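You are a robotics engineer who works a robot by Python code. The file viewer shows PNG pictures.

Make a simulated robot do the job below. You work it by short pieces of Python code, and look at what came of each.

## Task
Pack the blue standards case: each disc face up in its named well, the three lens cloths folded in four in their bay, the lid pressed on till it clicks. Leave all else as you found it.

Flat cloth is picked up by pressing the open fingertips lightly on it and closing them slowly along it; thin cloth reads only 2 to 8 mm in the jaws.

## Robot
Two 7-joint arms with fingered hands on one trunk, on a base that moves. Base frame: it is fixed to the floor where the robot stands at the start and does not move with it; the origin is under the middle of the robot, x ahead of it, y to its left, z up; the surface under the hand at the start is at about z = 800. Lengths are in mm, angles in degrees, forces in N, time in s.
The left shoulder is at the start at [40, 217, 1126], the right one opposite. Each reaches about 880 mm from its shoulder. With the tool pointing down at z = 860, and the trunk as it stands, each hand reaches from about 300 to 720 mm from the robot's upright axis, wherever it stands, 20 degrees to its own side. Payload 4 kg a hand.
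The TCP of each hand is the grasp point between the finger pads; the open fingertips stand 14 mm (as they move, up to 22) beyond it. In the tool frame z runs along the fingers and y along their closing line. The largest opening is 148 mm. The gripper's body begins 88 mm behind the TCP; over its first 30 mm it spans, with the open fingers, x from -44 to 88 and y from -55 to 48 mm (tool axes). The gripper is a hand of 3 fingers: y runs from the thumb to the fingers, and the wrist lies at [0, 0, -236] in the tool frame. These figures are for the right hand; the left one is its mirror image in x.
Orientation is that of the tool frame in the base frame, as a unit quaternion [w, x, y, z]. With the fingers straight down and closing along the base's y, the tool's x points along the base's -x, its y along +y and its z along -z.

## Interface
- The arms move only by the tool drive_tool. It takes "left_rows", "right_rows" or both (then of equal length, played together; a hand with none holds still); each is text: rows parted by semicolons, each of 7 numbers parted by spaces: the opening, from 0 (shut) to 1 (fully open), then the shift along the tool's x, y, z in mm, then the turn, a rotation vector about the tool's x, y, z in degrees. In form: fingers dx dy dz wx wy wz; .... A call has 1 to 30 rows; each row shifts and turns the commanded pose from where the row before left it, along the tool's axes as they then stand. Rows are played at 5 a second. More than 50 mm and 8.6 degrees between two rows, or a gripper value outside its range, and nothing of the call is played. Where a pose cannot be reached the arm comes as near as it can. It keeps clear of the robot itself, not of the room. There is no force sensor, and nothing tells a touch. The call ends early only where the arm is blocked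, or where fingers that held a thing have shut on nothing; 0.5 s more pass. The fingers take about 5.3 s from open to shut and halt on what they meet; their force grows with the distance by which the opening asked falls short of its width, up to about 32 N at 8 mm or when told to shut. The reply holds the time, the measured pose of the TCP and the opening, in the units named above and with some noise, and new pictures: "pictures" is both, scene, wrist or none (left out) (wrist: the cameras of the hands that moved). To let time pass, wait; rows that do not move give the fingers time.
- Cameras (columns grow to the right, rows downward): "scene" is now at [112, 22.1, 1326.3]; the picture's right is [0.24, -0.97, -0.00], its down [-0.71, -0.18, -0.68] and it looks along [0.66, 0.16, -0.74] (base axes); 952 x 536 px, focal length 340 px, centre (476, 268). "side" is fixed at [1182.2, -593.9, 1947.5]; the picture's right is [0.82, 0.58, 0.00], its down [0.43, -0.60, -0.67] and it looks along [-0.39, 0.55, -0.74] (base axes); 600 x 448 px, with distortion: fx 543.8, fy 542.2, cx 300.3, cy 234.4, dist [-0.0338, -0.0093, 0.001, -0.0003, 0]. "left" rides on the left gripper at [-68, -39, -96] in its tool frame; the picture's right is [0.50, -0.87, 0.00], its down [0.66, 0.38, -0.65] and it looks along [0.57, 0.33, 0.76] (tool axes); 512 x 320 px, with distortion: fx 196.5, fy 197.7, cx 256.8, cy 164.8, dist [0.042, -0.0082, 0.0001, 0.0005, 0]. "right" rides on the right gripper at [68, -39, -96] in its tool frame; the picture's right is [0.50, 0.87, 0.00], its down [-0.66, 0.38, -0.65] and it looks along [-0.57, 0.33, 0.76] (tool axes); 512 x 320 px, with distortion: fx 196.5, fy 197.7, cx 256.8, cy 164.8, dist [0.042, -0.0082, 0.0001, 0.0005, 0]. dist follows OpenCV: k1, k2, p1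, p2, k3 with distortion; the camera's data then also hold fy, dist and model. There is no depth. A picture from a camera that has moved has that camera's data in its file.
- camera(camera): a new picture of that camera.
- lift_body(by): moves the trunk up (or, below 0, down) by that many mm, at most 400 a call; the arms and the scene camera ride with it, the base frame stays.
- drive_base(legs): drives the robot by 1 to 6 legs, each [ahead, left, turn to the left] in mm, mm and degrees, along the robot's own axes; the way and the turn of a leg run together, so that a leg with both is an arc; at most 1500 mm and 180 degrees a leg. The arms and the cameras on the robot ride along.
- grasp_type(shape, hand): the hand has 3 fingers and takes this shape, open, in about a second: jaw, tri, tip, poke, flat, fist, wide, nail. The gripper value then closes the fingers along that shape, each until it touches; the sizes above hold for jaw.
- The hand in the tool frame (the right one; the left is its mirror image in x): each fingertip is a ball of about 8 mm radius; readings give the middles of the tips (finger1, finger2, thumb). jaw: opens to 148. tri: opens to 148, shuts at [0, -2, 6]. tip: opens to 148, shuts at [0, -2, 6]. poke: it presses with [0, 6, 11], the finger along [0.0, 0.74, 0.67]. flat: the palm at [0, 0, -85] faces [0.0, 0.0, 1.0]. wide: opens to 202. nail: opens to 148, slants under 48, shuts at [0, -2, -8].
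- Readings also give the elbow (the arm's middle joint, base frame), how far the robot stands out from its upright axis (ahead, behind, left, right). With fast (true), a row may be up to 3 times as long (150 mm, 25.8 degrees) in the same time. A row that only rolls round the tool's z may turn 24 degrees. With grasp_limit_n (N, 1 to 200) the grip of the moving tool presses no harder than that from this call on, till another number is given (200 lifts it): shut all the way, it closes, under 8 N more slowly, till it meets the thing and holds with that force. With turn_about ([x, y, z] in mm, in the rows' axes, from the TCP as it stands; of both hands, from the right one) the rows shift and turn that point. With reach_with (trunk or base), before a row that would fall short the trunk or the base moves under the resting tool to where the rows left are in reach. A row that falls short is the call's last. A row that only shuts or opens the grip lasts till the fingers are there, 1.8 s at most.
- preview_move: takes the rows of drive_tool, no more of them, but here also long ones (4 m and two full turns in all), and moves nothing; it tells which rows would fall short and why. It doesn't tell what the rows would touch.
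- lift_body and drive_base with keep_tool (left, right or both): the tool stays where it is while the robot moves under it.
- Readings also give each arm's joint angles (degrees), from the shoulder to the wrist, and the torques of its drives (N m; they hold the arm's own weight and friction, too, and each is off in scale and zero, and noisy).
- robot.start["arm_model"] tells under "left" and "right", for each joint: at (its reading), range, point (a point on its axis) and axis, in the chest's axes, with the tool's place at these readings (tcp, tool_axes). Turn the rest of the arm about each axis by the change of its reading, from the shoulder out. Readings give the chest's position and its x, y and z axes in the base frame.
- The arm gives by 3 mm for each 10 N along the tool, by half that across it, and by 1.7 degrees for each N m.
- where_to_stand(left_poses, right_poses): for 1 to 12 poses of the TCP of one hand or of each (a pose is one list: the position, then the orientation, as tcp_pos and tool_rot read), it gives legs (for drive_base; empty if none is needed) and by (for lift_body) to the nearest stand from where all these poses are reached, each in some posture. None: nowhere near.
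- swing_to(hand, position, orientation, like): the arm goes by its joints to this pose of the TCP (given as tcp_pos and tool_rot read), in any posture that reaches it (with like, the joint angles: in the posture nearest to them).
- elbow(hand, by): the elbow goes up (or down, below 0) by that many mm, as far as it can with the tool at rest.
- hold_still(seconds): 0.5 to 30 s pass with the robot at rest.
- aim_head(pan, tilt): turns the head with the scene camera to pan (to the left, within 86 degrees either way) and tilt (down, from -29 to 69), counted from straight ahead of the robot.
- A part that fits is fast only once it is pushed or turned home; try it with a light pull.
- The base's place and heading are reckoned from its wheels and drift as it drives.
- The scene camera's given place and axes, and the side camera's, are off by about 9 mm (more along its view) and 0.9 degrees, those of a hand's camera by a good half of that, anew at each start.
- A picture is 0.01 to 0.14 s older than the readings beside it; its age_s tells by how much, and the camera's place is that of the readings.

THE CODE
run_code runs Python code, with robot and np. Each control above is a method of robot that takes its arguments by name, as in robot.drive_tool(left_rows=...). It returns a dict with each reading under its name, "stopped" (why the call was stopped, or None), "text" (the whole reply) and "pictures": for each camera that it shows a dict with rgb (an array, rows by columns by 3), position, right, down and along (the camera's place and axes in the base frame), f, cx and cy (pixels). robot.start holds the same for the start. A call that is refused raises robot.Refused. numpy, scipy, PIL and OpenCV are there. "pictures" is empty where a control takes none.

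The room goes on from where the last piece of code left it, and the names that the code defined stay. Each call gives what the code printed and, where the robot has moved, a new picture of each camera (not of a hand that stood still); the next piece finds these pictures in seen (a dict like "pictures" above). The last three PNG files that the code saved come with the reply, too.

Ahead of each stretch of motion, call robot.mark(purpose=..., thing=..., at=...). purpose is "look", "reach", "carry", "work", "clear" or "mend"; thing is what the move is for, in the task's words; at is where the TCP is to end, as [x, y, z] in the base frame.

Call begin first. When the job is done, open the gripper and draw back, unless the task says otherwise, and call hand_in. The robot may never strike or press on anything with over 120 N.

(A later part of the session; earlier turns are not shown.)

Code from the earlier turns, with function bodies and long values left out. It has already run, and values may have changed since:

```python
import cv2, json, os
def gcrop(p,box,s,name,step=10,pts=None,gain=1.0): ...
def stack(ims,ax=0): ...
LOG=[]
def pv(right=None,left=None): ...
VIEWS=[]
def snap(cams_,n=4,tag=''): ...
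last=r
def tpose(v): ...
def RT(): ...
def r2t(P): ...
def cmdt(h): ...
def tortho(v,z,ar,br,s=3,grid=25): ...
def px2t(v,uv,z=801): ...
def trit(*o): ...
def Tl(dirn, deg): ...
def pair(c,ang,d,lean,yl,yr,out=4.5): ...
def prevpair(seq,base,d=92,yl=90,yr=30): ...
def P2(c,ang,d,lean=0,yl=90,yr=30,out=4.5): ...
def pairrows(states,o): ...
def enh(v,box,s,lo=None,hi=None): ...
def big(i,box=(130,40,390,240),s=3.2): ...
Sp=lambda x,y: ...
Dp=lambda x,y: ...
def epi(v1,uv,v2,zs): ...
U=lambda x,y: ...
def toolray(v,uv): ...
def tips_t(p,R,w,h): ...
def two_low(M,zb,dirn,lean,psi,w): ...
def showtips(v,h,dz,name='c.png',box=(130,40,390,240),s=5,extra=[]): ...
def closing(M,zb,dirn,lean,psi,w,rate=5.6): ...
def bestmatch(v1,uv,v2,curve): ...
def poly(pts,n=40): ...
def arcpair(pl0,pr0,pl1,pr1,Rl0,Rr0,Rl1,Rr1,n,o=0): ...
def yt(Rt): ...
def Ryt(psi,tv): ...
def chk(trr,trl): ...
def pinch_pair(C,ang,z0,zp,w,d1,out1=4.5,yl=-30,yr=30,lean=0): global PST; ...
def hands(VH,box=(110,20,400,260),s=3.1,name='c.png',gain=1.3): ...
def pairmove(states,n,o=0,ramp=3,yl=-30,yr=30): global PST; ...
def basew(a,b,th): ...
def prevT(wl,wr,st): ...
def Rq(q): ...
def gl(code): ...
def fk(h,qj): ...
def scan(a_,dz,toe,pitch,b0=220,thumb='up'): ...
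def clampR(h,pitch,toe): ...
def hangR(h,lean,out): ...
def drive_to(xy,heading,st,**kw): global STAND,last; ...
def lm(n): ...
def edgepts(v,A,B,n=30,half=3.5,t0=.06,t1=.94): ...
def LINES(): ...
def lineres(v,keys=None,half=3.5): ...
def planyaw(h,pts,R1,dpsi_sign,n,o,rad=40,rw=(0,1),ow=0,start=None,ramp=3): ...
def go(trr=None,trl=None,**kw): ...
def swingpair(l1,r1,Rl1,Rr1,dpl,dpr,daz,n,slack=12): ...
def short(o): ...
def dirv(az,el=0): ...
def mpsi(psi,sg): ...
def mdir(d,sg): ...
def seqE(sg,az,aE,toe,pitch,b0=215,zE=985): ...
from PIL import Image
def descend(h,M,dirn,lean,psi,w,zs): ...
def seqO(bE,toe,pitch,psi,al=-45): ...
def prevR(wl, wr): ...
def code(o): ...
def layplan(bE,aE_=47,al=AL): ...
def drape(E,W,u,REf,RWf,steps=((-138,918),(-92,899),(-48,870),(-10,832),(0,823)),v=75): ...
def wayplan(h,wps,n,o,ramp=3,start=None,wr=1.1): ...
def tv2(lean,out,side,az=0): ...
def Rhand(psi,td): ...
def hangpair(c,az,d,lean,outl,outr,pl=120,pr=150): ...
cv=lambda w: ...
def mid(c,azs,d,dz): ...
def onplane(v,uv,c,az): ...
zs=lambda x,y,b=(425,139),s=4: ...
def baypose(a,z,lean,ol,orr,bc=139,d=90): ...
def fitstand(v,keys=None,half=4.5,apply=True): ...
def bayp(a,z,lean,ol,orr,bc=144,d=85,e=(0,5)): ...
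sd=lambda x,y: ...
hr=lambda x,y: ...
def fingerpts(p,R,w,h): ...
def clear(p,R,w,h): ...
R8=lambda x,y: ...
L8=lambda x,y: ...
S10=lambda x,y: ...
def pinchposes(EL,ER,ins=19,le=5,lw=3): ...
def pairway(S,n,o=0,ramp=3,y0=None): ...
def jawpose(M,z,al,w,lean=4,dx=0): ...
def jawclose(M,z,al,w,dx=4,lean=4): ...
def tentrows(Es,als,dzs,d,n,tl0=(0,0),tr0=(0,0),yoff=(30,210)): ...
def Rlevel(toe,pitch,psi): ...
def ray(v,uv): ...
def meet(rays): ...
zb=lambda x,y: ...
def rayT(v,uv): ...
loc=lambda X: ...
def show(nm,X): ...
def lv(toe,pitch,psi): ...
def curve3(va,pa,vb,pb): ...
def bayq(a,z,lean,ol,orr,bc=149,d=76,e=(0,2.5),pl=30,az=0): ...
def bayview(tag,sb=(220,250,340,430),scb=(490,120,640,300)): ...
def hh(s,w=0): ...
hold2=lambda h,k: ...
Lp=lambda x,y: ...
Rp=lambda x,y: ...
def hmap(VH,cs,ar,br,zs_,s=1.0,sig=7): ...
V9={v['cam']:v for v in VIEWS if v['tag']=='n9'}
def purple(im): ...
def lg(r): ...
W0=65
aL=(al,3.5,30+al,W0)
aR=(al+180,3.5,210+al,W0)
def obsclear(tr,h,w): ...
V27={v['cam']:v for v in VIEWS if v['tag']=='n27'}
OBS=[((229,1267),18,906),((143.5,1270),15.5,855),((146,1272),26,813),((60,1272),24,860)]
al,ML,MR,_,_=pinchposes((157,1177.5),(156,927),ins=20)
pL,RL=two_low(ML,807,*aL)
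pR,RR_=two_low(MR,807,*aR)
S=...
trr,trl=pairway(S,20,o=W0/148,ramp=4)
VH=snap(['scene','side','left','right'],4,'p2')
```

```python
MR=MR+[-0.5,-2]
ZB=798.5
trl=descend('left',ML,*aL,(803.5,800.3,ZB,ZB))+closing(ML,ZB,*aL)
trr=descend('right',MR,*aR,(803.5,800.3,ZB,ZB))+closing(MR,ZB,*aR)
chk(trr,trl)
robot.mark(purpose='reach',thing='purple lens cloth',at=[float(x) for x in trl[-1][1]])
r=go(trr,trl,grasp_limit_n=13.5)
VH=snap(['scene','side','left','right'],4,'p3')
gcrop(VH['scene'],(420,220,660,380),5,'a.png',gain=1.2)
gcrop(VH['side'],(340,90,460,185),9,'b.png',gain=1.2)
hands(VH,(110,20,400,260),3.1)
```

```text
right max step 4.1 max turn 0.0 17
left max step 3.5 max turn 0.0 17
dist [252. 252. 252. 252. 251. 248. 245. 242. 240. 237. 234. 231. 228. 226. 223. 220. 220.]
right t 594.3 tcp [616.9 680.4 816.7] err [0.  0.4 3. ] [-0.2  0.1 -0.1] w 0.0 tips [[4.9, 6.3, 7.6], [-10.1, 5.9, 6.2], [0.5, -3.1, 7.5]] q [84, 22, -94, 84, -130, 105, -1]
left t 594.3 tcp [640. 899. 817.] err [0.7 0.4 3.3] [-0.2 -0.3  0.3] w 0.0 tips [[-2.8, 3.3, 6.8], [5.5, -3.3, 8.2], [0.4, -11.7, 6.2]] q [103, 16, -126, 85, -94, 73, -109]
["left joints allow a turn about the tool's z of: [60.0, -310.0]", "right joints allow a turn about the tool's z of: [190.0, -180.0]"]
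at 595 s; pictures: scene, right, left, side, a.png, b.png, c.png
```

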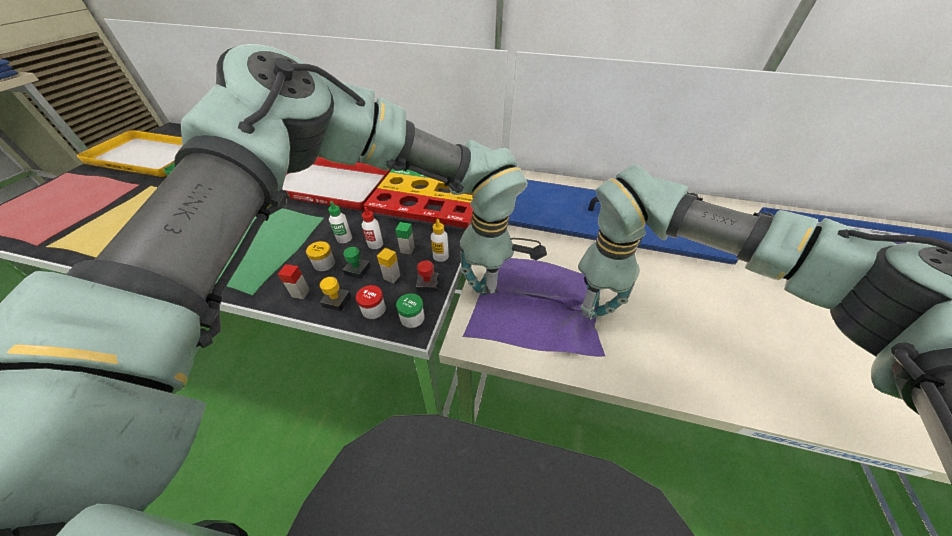

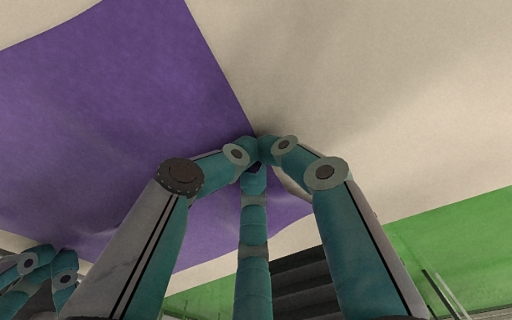

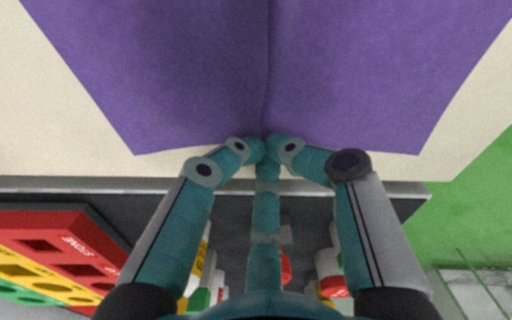

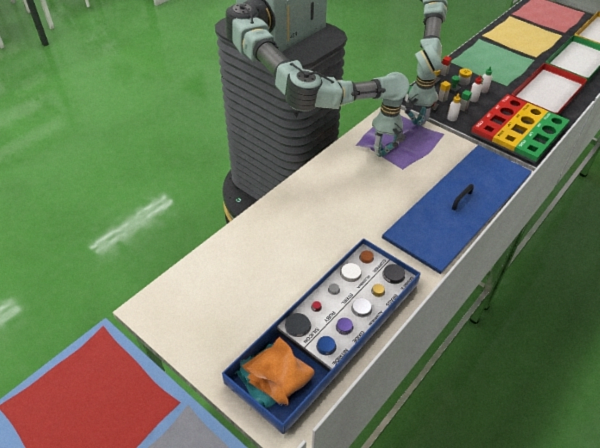

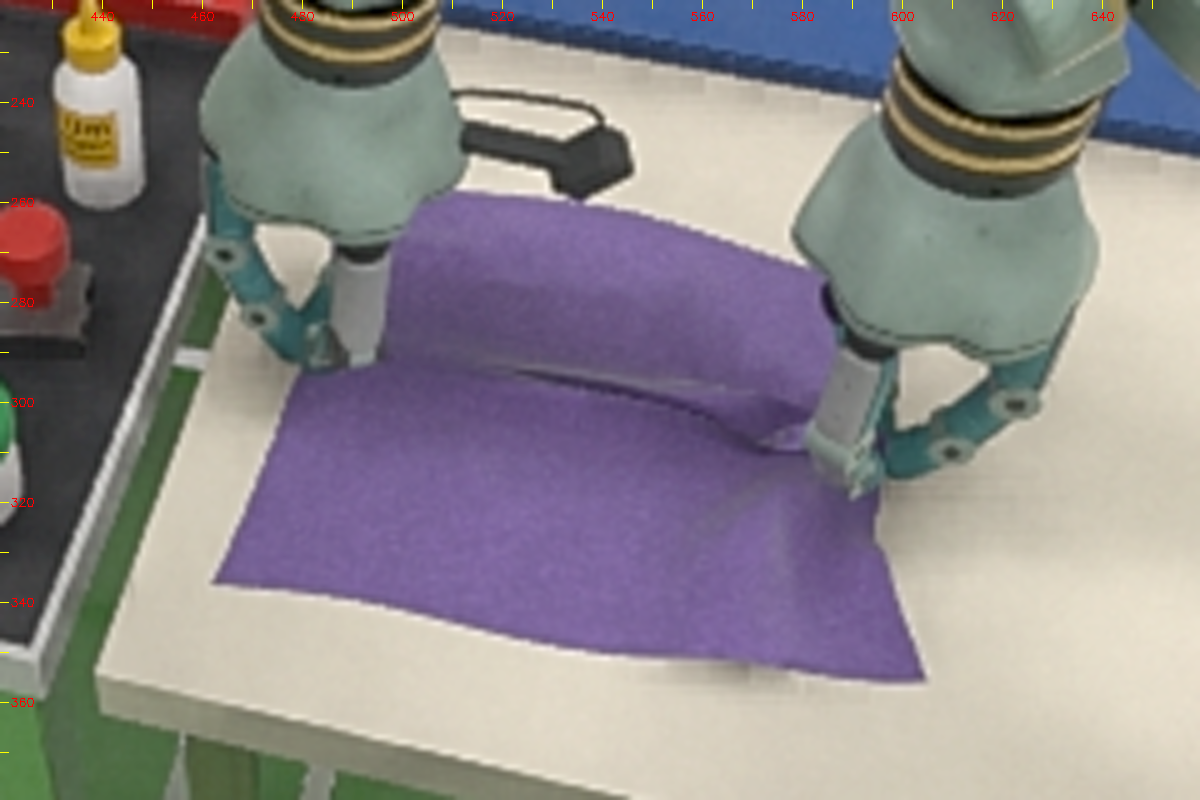

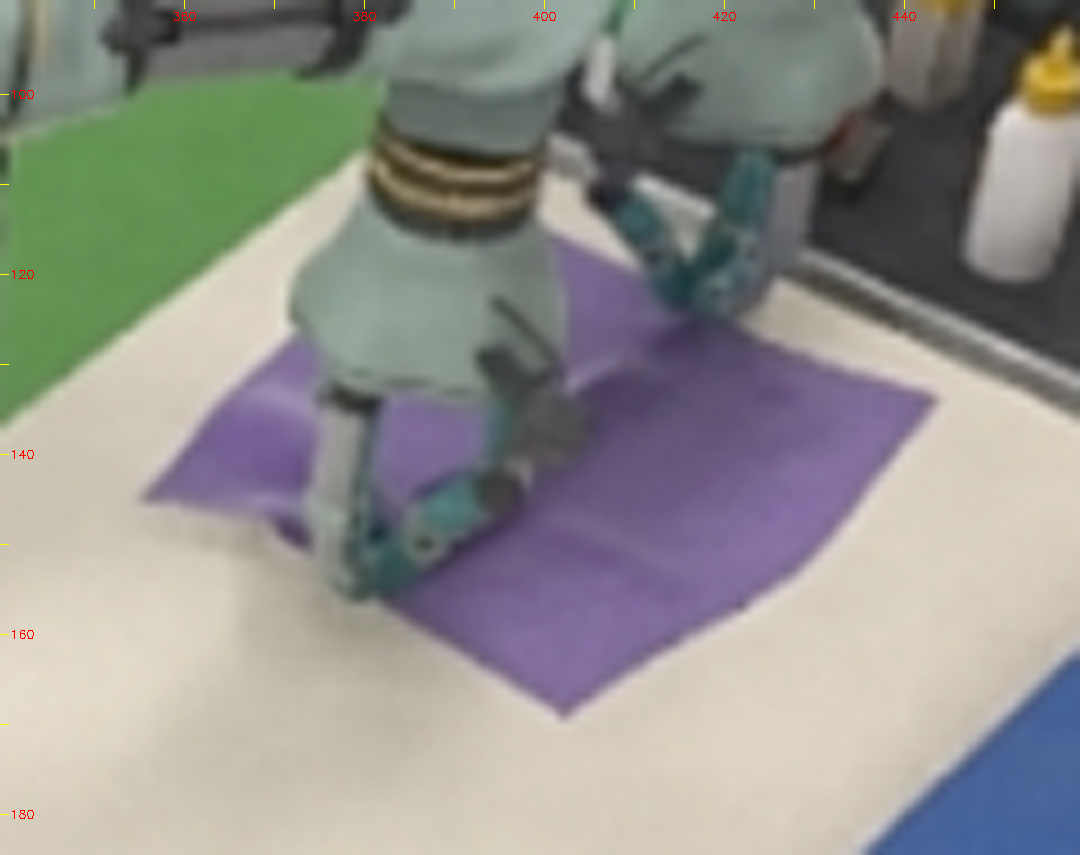

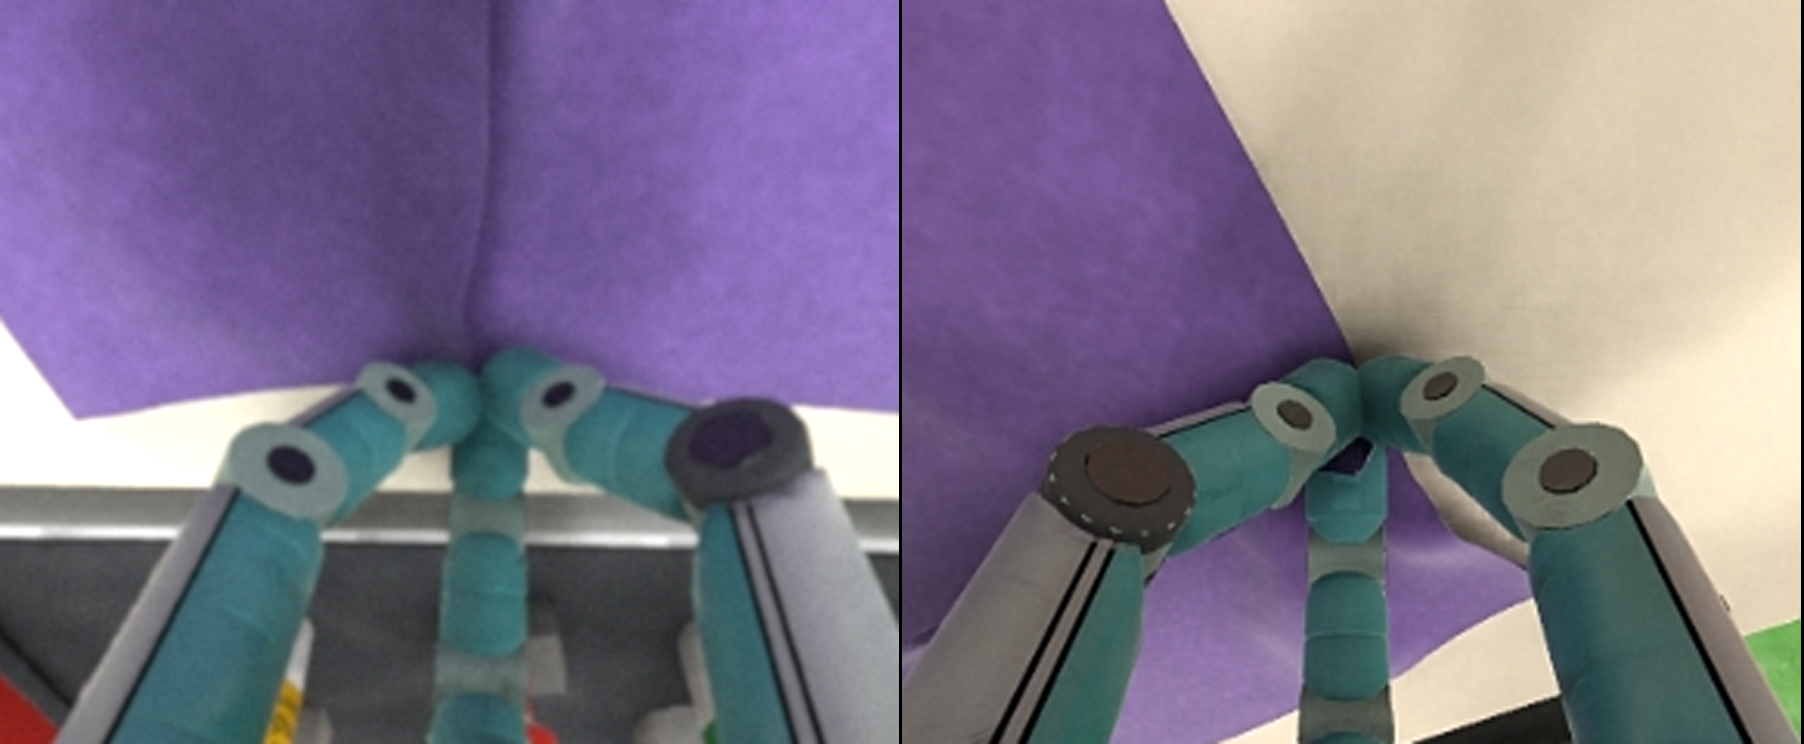

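```python
Image.fromarray(stack([tortho(VH[c],801.5,(10,300),(900,1210),2.0) for c in('left','scene','side')],1)).save('a.png')
Image.fromarray(stack([enh(VH['left'],(215,90,320,200),8),enh(VH['right'],(205,110,320,220),8)],1)).save('b.png')
print('nl',px2t(VH['left'],(419,154),801.5),'fl',px2t(VH['left'],(134,155),801.5),'nl',px2t(VH['scene'],(462.5,336),801.5),'nr',px2t(VH['scene'],(604.5,355.5),801.5),'fr',px2t(VH['side'],(402.3,169.3),801.5),'fl',px2t(VH['side'],(443.5,134),801.5),'nr',px2t(VH['side'],(355,145),801.5))
for h in('left','right'):
    pp,RR=tpose(VH[h]); T=np.array([r2t(x) for x in np.array(last[h+'_fingertips'])@RR.T+pp]); print(h,T.round(1).tolist())
for r_ in LOG:
    if 'time' in r_ and round(r_['time']) in(354,359,364,448,454,459,464,466,473,479): print(round(r_['time']),r_['left_fingertips'],r_['right_fingertips'])
```

```text
nl [[  42.7 1168.3]] fl [[ 250.7 1172.1]] nl [[  41.2 1170. ]] nr [[ 63.  924.3]] fr [[249.4 925.1]] fl [[ 254.7 1169.6]] nr [[ 64.3 923.7]]
left [[160.0, 1160.8, 810.1], [150.1, 1164.7, 808.9], [145.4, 1156.0, 810.3]]
right [[153.8, 934.7, 809.9], [146.8, 948.0, 810.5], [159.8, 943.2, 809.5]]
354 [[-28.5, 15.1, 6.3], [27.5, 16.5, 6.1], [-0.4, -32.6, 5.9]] [[28.3, 15.3, 5.9], [-28.6, 15.9, 6.4], [0.7, -33.2, 5.9]]
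359 [[-9.9, 5.2, 5.6], [5.9, 3.1, 7.5], [0.2, -9.5, 5.9]] [[8.7, 7.5, 6.6], [-6.8, 3.0, 6.3], [-0.1, -3.2, 7.2]]
364 [[-9.9, 5.2, 5.6], [5.9, 3.1, 7.5], [0.2, -9.5, 5.9]] [[8.5, 8.0, 7.2], [-7.7, 4.3, 6.0], [-0.1, -3.2, 7.2]]
448 [[-29.3, 15.8, 5.7], [29.4, 15.8, 6.0], [0.5, -33.4, 5.9]] [[28.9, 16.7, 5.8], [-28.3, 16.4, 6.5], [-0.3, -33.7, 6.3]]
454 [[-4.4, 2.6, 7.8], [5.0, 1.5, 7.5], [-0.4, -10.8, 6.1]] [[4.5, 4.7, 6.7], [-9.5, 5.2, 5.9], [-0.3, -3.6, 6.2]]
459 [[-20.7, 11.8, 5.6], [20.4, 11.9, 6.2], [0.6, -23.9, 6.1]] [[4.5, 4.7, 6.7], [-9.5, 5.2, 5.9], [-0.3, -3.6, 6.2]]
464 [[-6.0, 2.0, 6.0], [5.0, 3.1, 7.2], [-0.2, -6.5, 6.9]] [[4.5, 4.7, 6.7], [-9.5, 5.2, 5.9], [-0.3, -3.6, 6.2]]
466 [[-7.7, 3.9, 6.0], [5.6, 4.2, 7.0], [-0.2, -7.1, 6.0]] [[4.5, 4.7, 6.7], [-9.5, 5.2, 5.9], [-0.3, -3.6, 6.2]]
473 [[-6.6, 5.7, 6.3], [5.2, 5.2, 7.1], [0.3, -9.3, 5.4]] [[4.5, 4.7, 6.7], [-9.5, 5.2, 5.9], [-0.3, -3.6, 6.2]]
479 [[-6.6, 5.7, 6.3], [5.4, 5.1, 6.2], [0.3, -9.3, 5.4]] [[5.3, 5.4, 6.8], [-8.1, 3.6, 6.4], [-0.5, -8.2, 5.5]]
at 595 s; pictures: a.png, b.png
```

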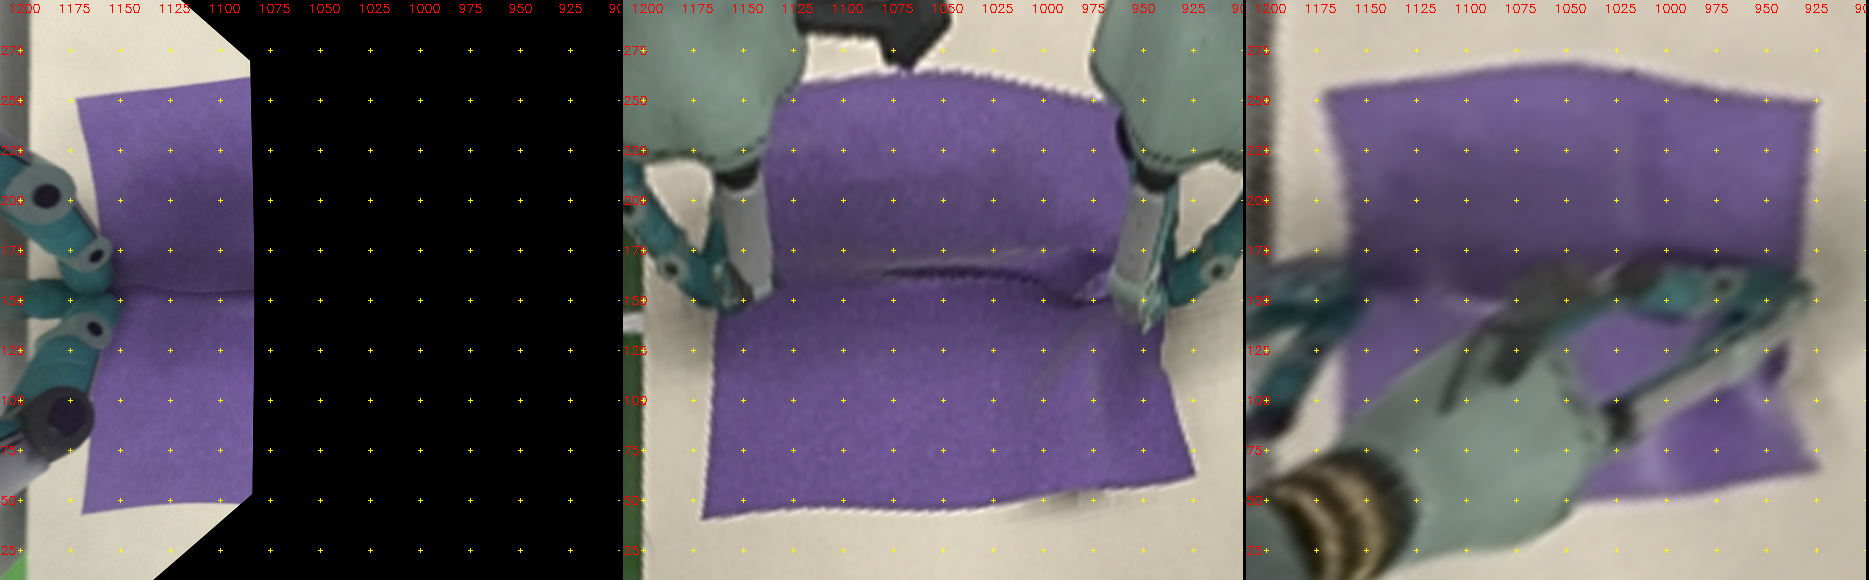

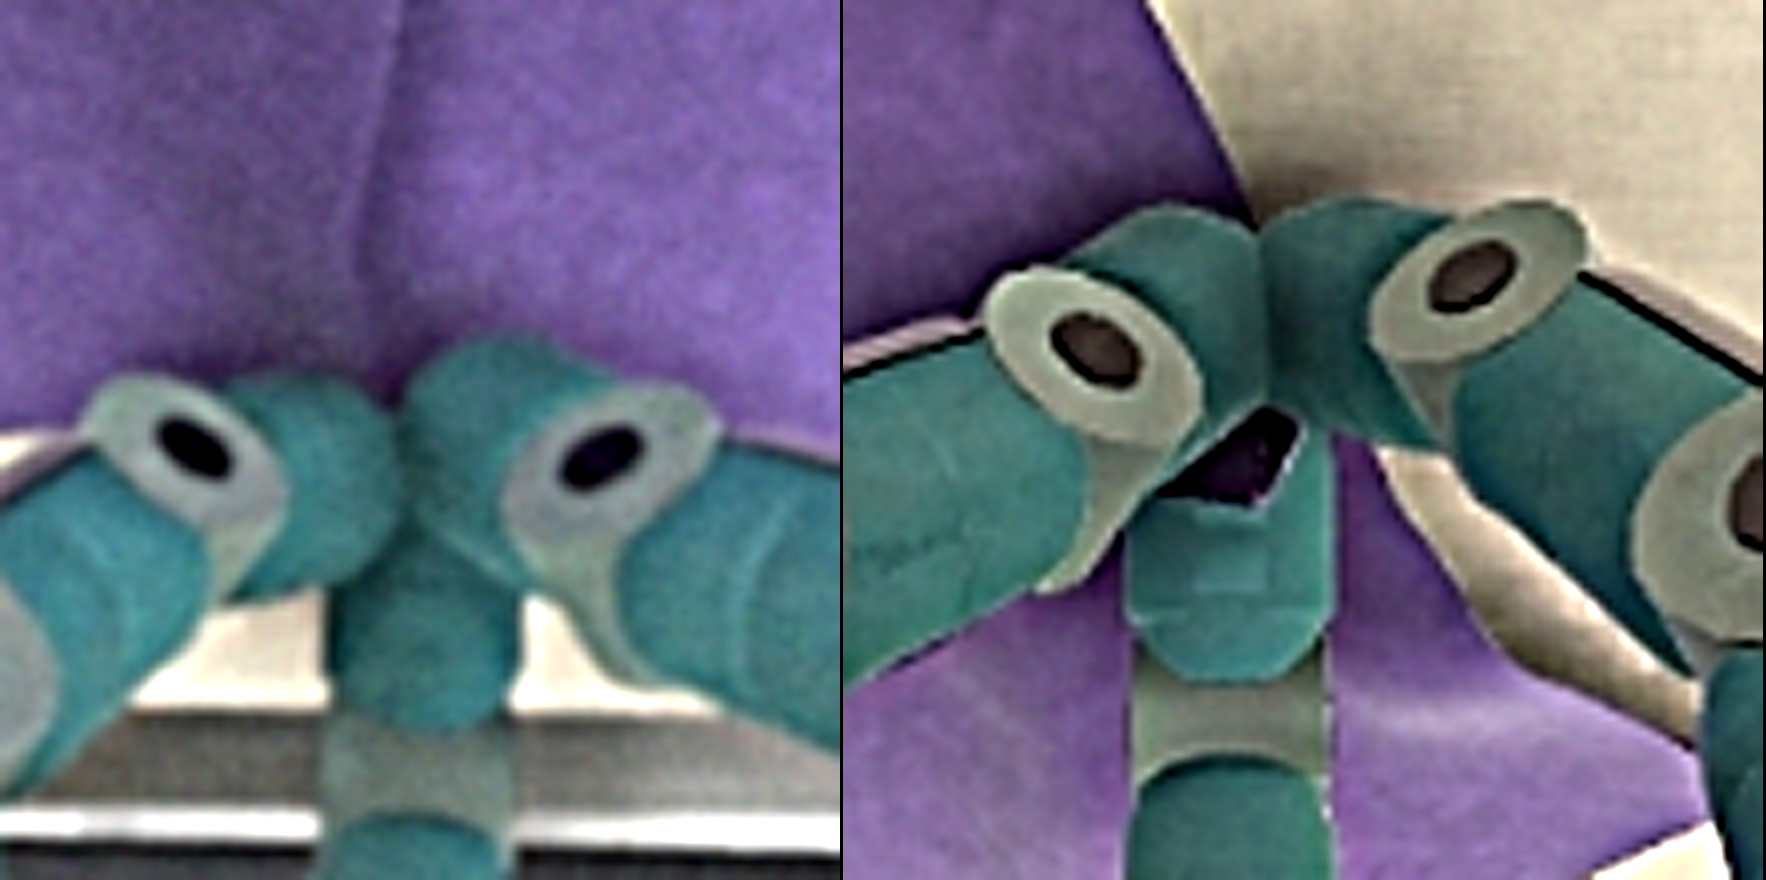

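```python
tags=[]
for v in VIEWS:
    if v.get('read') and 440<v['read'].get('time',0)<503 and (v['tag'],round(v['read']['time'])) not in tags: tags.append((v['tag'],round(v['read']['time'])))
print(tags)
def VT(t): return {v['cam']:v for v in VIEWS if v['tag']==t}
rs=lambda im,s:cv2.resize(im,None,fx=s,fy=s,interpolation=cv2.INTER_CUBIC)
sel=[t for t,tm in tags if 447<=tm<=474]
seen_=[];ims=[]
for t,tm in tags:
    if 447<=tm<=474 and tm not in seen_ and 'left' in VT(t) and 'scene' in VT(t):
        seen_.append(tm); V=VT(t); im=stack([rs(V['left']['rgb'][0:220,110:420],1.2),rs(V['scene']['rgb'][230:380,440:660],1.69)],0); cv2.putText(im,f'{t} {tm}',(5,20),0,.7,(255,255,255),2); ims.append(im)
Image.fromarray(stack([stack(ims[:3],1),stack(ims[3:6],1)],0) if len(ims)>3 else stack(ims,1)).save('a.png')
ims=[];seen_=[]
for t,tm in tags:
    if 478<=tm<=492 and tm not in seen_ and 'scene' in VT(t) and 'side' in VT(t):
        seen_.append(tm); V=VT(t); im=stack([rs(V['scene']['rgb'][0:460,400:760],1.15),rs(V['side']['rgb'][0:220,240:420],2.3)],0); cv2.putText(im,f'{t} {tm}',(5,20),0,.7,(255,255,255),2); ims.append(im)
Image.fromarray(stack(ims,1)).save('b.png')
```

```text
[('k21', 441), ('m0', 444), ('m1', 448), ('m2', 454), ('m3', 456), ('m4', 459), ('m5', 464), ('m6', 466), ('m7', 473), ('m8', 479), ('m9', 479), ('m10', 483), ('m11', 483), ('m12', 489), ('m13', 491), ('m14', 495), ('m15', 503), ('n1', 503)]
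at 595 s; pictures: a.png, b.png
```

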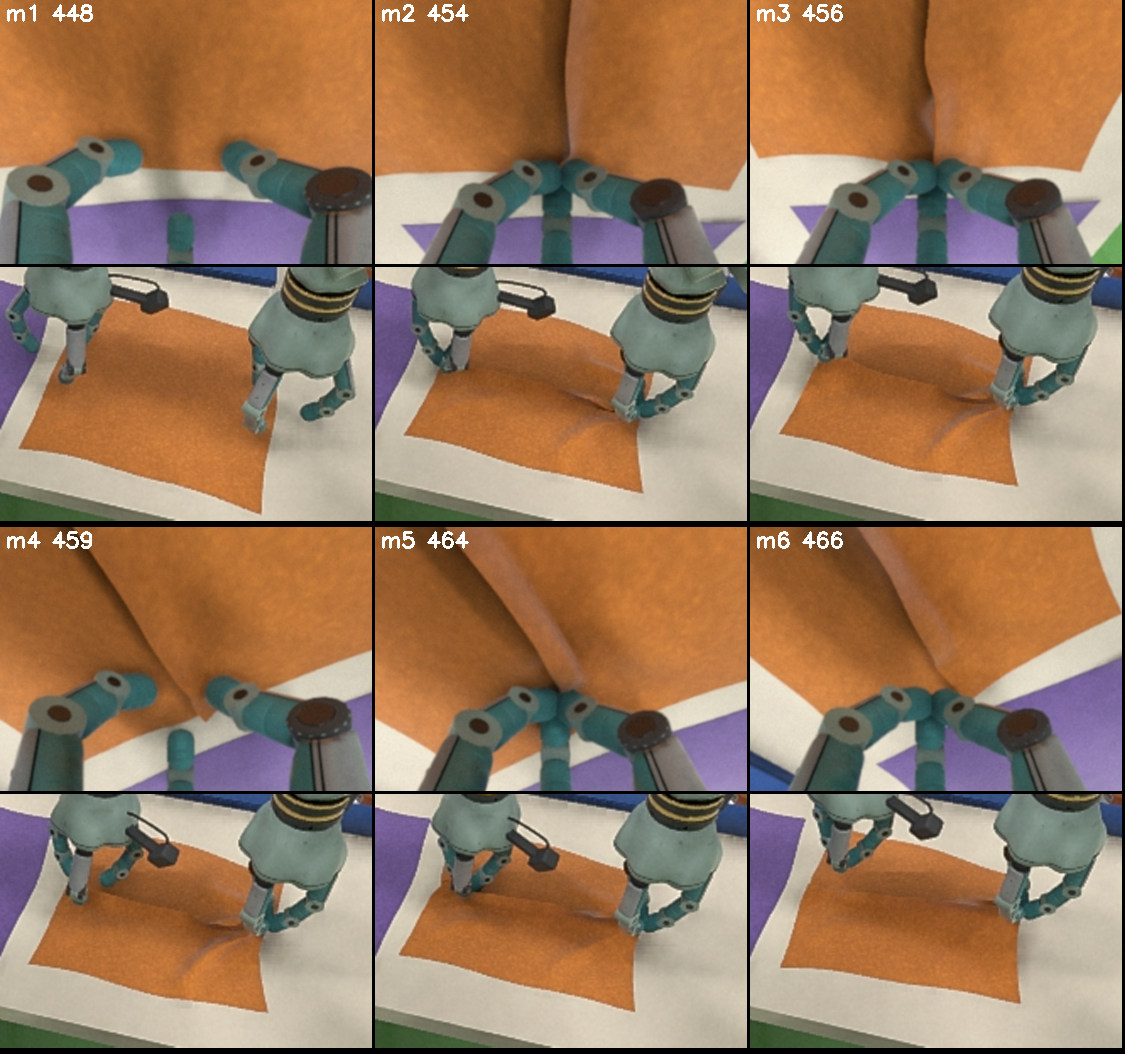

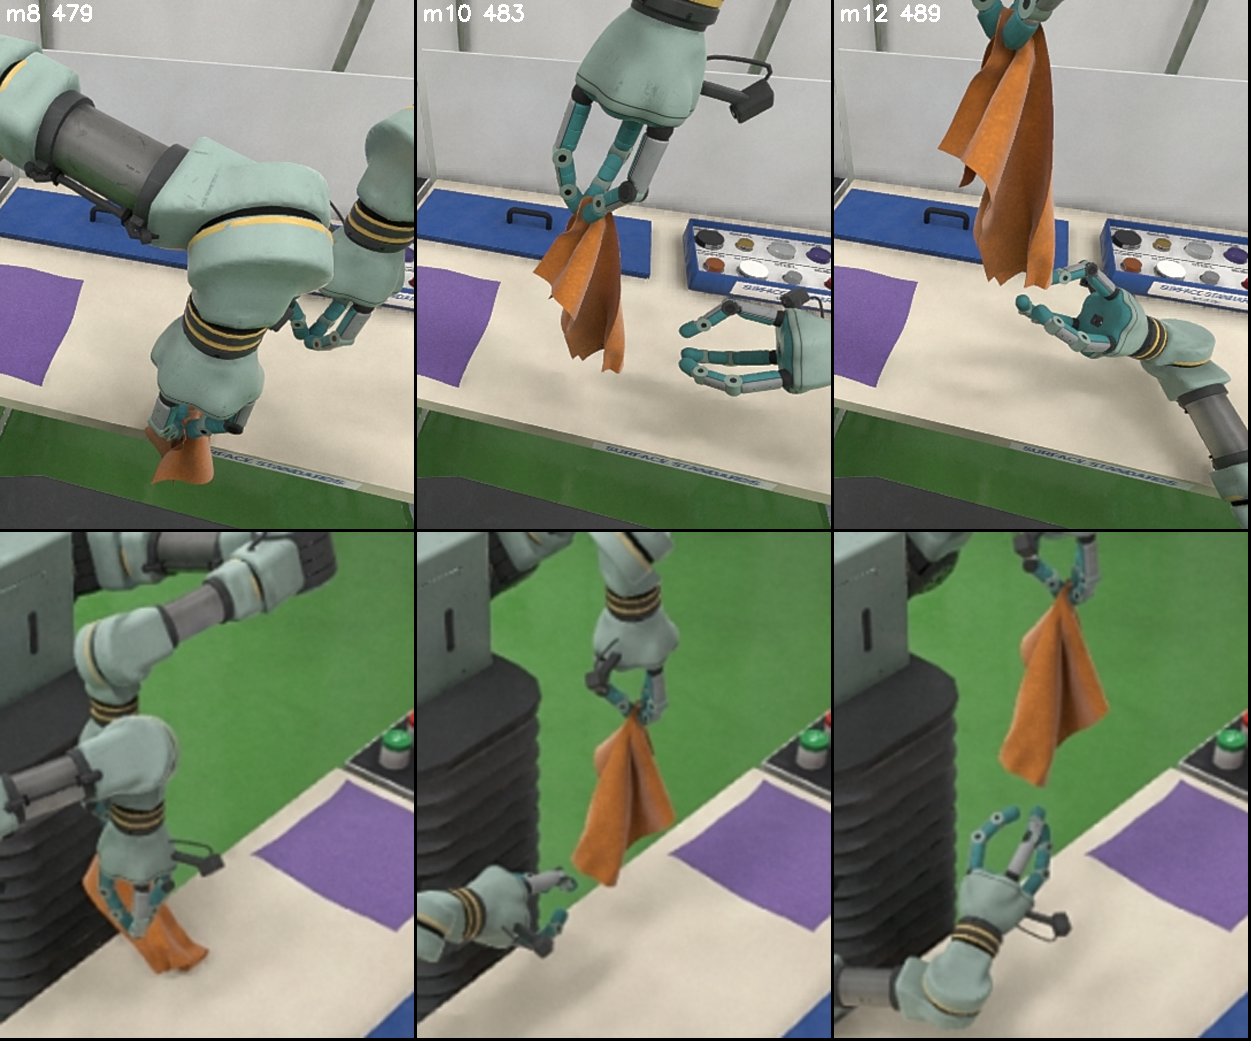

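```python
def vt(tm,cam):
    c=[v for v in VIEWS if v.get('read') and v['cam']==cam and abs(v['read'].get('time',0)-tm)<.8]
    return c[-1] if c else None
ims=[]
for tm,cam,lab in((359,'left','teal L held'),(359,'right','teal R held'),(364,'right','teal R lifted'),(473,'left','orange L held'),(454,'right','orange R slipped'),(466,'right','orange R lifted'),(479,'left','orange L lifted'),(594.3,'right','purple R')):
    v=vt(tm,cam)
    if v is None: print('none',tm,cam); continue
    im=enh(v,(205,105,315,215),4).copy(); cv2.putText(im,lab,(5,20),0,.7,(255,255,0),2); ims.append(im)
Image.fromarray(stack([stack(ims[:4],1),stack(ims[4:],1)],0)).save('a.png')
V=VT('m7'); Image.fromarray(stack([tortho(V[c],801.5,(10,340),(630,930),2.0) for c in('left','scene')]+[tortho(VT('m6')['scene'],801.5,(10,340),(630,930),2.0)],1)).save('b.png')
print(LOG[-1]['text'][:600])
```

```text
time: 594.3
left_tcp_pos: [640.0, 899.0, 817.0]
left_tool_rot: [-0.011, 0.54, 0.841, 0.027]
left_grip_width: 0.0
left_shape: jaw
left_fingertips: [[-2.8, 3.3, 6.8], [5.5, -3.3, 8.2], [0.4, -11.7, 6.2]]
left_joint angles: [103.4, 15.7, -126.5, 84.7, -94.5, 73.2, -108.9]
left_joint torques: [16.06, -1.01, 3.57, -1.31, 0.17, -0.26, 0.0]
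left_elbow: [507.0, 1097.0, 1188.0]
right_tcp_pos: [616.9, 680.4, 816.7]
right_tool_rot: [0.029, 0.839, -0.543, 0.014]
right_grip_width: 0.0
right_shape: jaw
right_fingertips: [[4.9, 6.3, 7.6], [-10.1, 5.9, 6.2], [0.5, -3.1, 7.5]]
right_joint angles: [84.5, 22.3,
at 595 s; pictures: a.png, b.png
```

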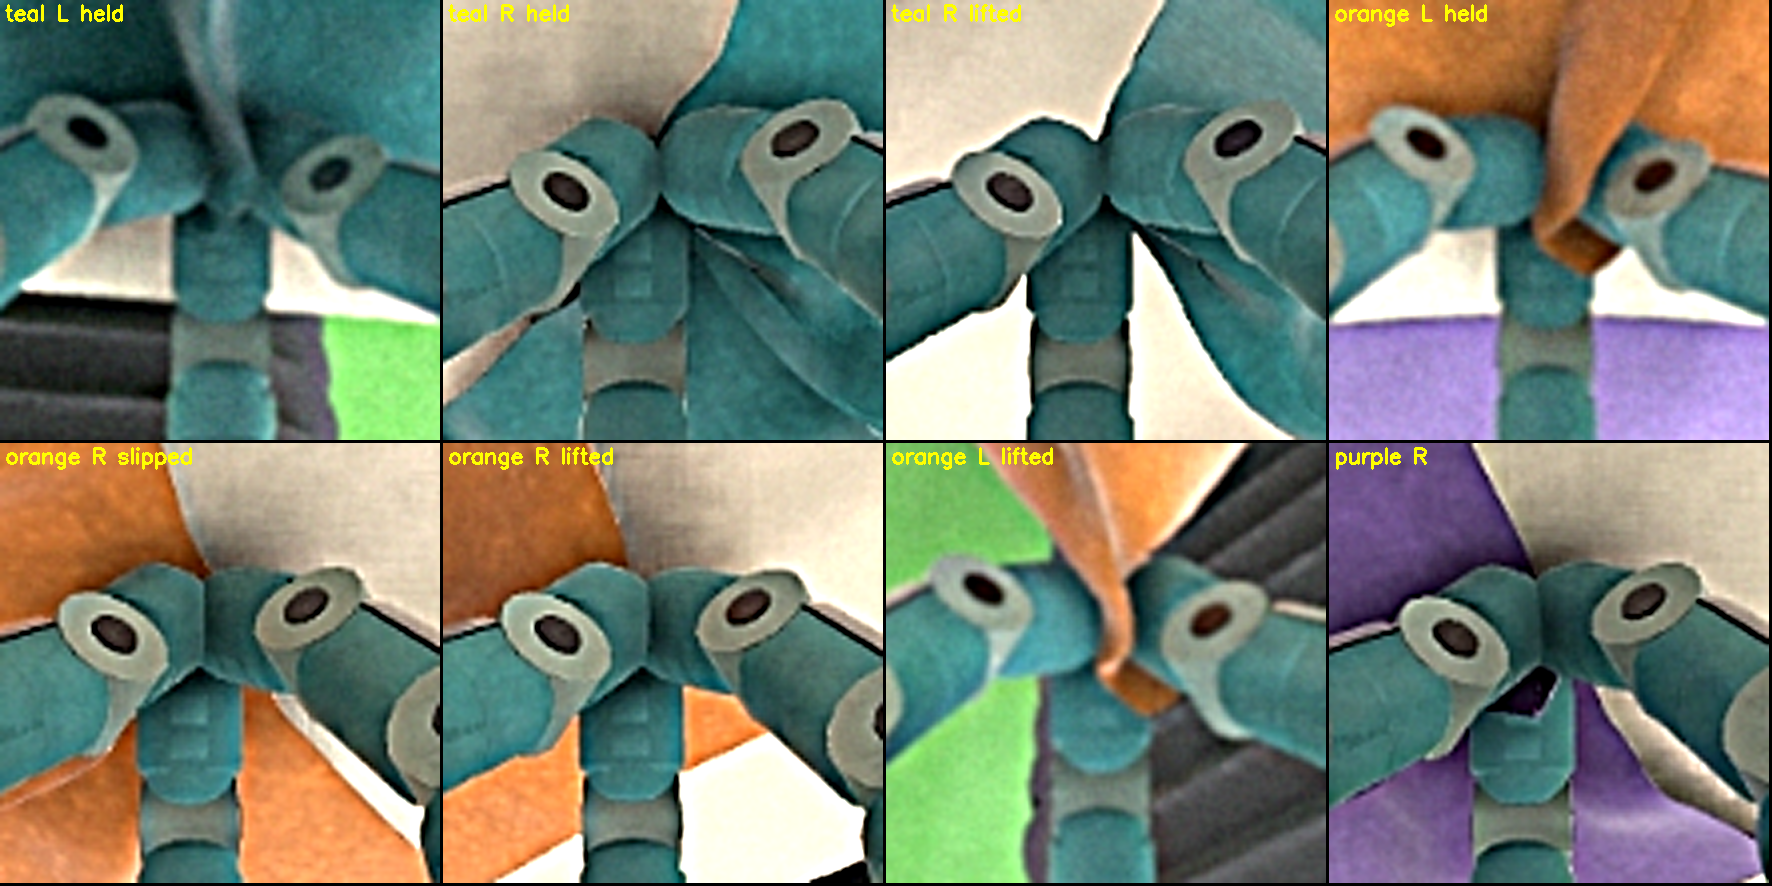

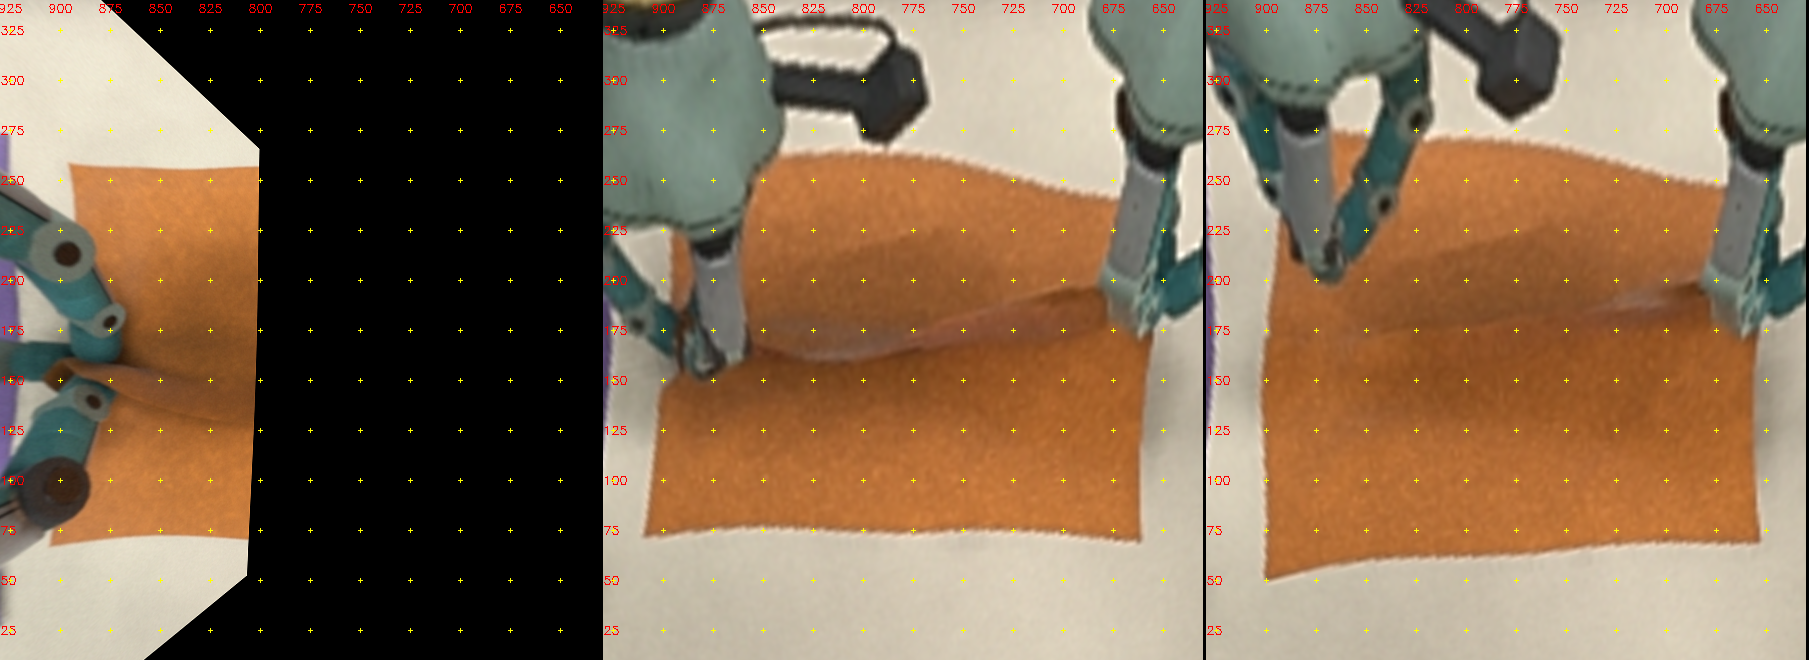

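```python
W1=36; aL=(al,3.5,30+al,W1)
pl,_=two_low((147,1150),822,*aL)
l0,r0=cmdt('left'),cmdt('right')
S=[((l0+[-1,0,14],30+al,(al,3.5)),(r0+[0,-1,20],210+al,(al+180,3.5))),((pl,30+al,(al,3.5)),(r0+[0,-3,47],210+al,(al+180,3.5)))]
trr,trl=pairway(S,9,o=0,ramp=2)
trl=[(0 if i<2 else W1/148,p,R) for i,(o_,p,R) in enumerate(trl)]
chk(trr,trl)
robot.mark(purpose='mend',thing='purple lens cloth',at=[float(x) for x in trl[-1][1]])
r=go(trr,trl)
VH=snap(['scene','side','left','right'],4,'p4')
gcrop(VH['scene'],(420,220,660,380),5,'a.png',gain=1.2)
Image.fromarray(stack([tortho(VH[c],801.5,(10,300),(900,1210),2.0) for c in('left','scene','side')],1)).save('b.png')
hands(VH,(110,0,420,240),2.9)
```

```text
right max step 6.4 max turn 0.0 9
left max step 4.5 max turn 0.0 9
dist [220. 220. 220. 221. 221. 222. 224. 225. 226.]
right t 596.8 tcp [616.5 678.2 860.8] err [-0.1  1.2  0.1] [-0.1  0.2 -0.1] w 0.0 tips [[4.9, 6.3, 7.6], [-10.1, 5.9, 6.2], [0.5, -3.1, 7.5]] q [90, 23, -93, 86, -127, 109, -2]
left t 596.8 tcp [629.7 900.7 837.1] err [ 0.1 -0.3 -0.7] [-0.2 -0.   0.2] w 34.7 tips [[-22.3, 12.6, 5.7], [22.3, 12.1, 5.8], [0.4, -26.0, 6.2]] q [106, 17, -126, 89, -94, 74, -108]
["left joints allow a turn about the tool's z of: [60.0, -280.0]", "right joints allow a turn about the tool's z of: [190.0, -170.0]"]
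at 597 s; pictures: scene, right, left, side, a.png, b.png, c.png
```

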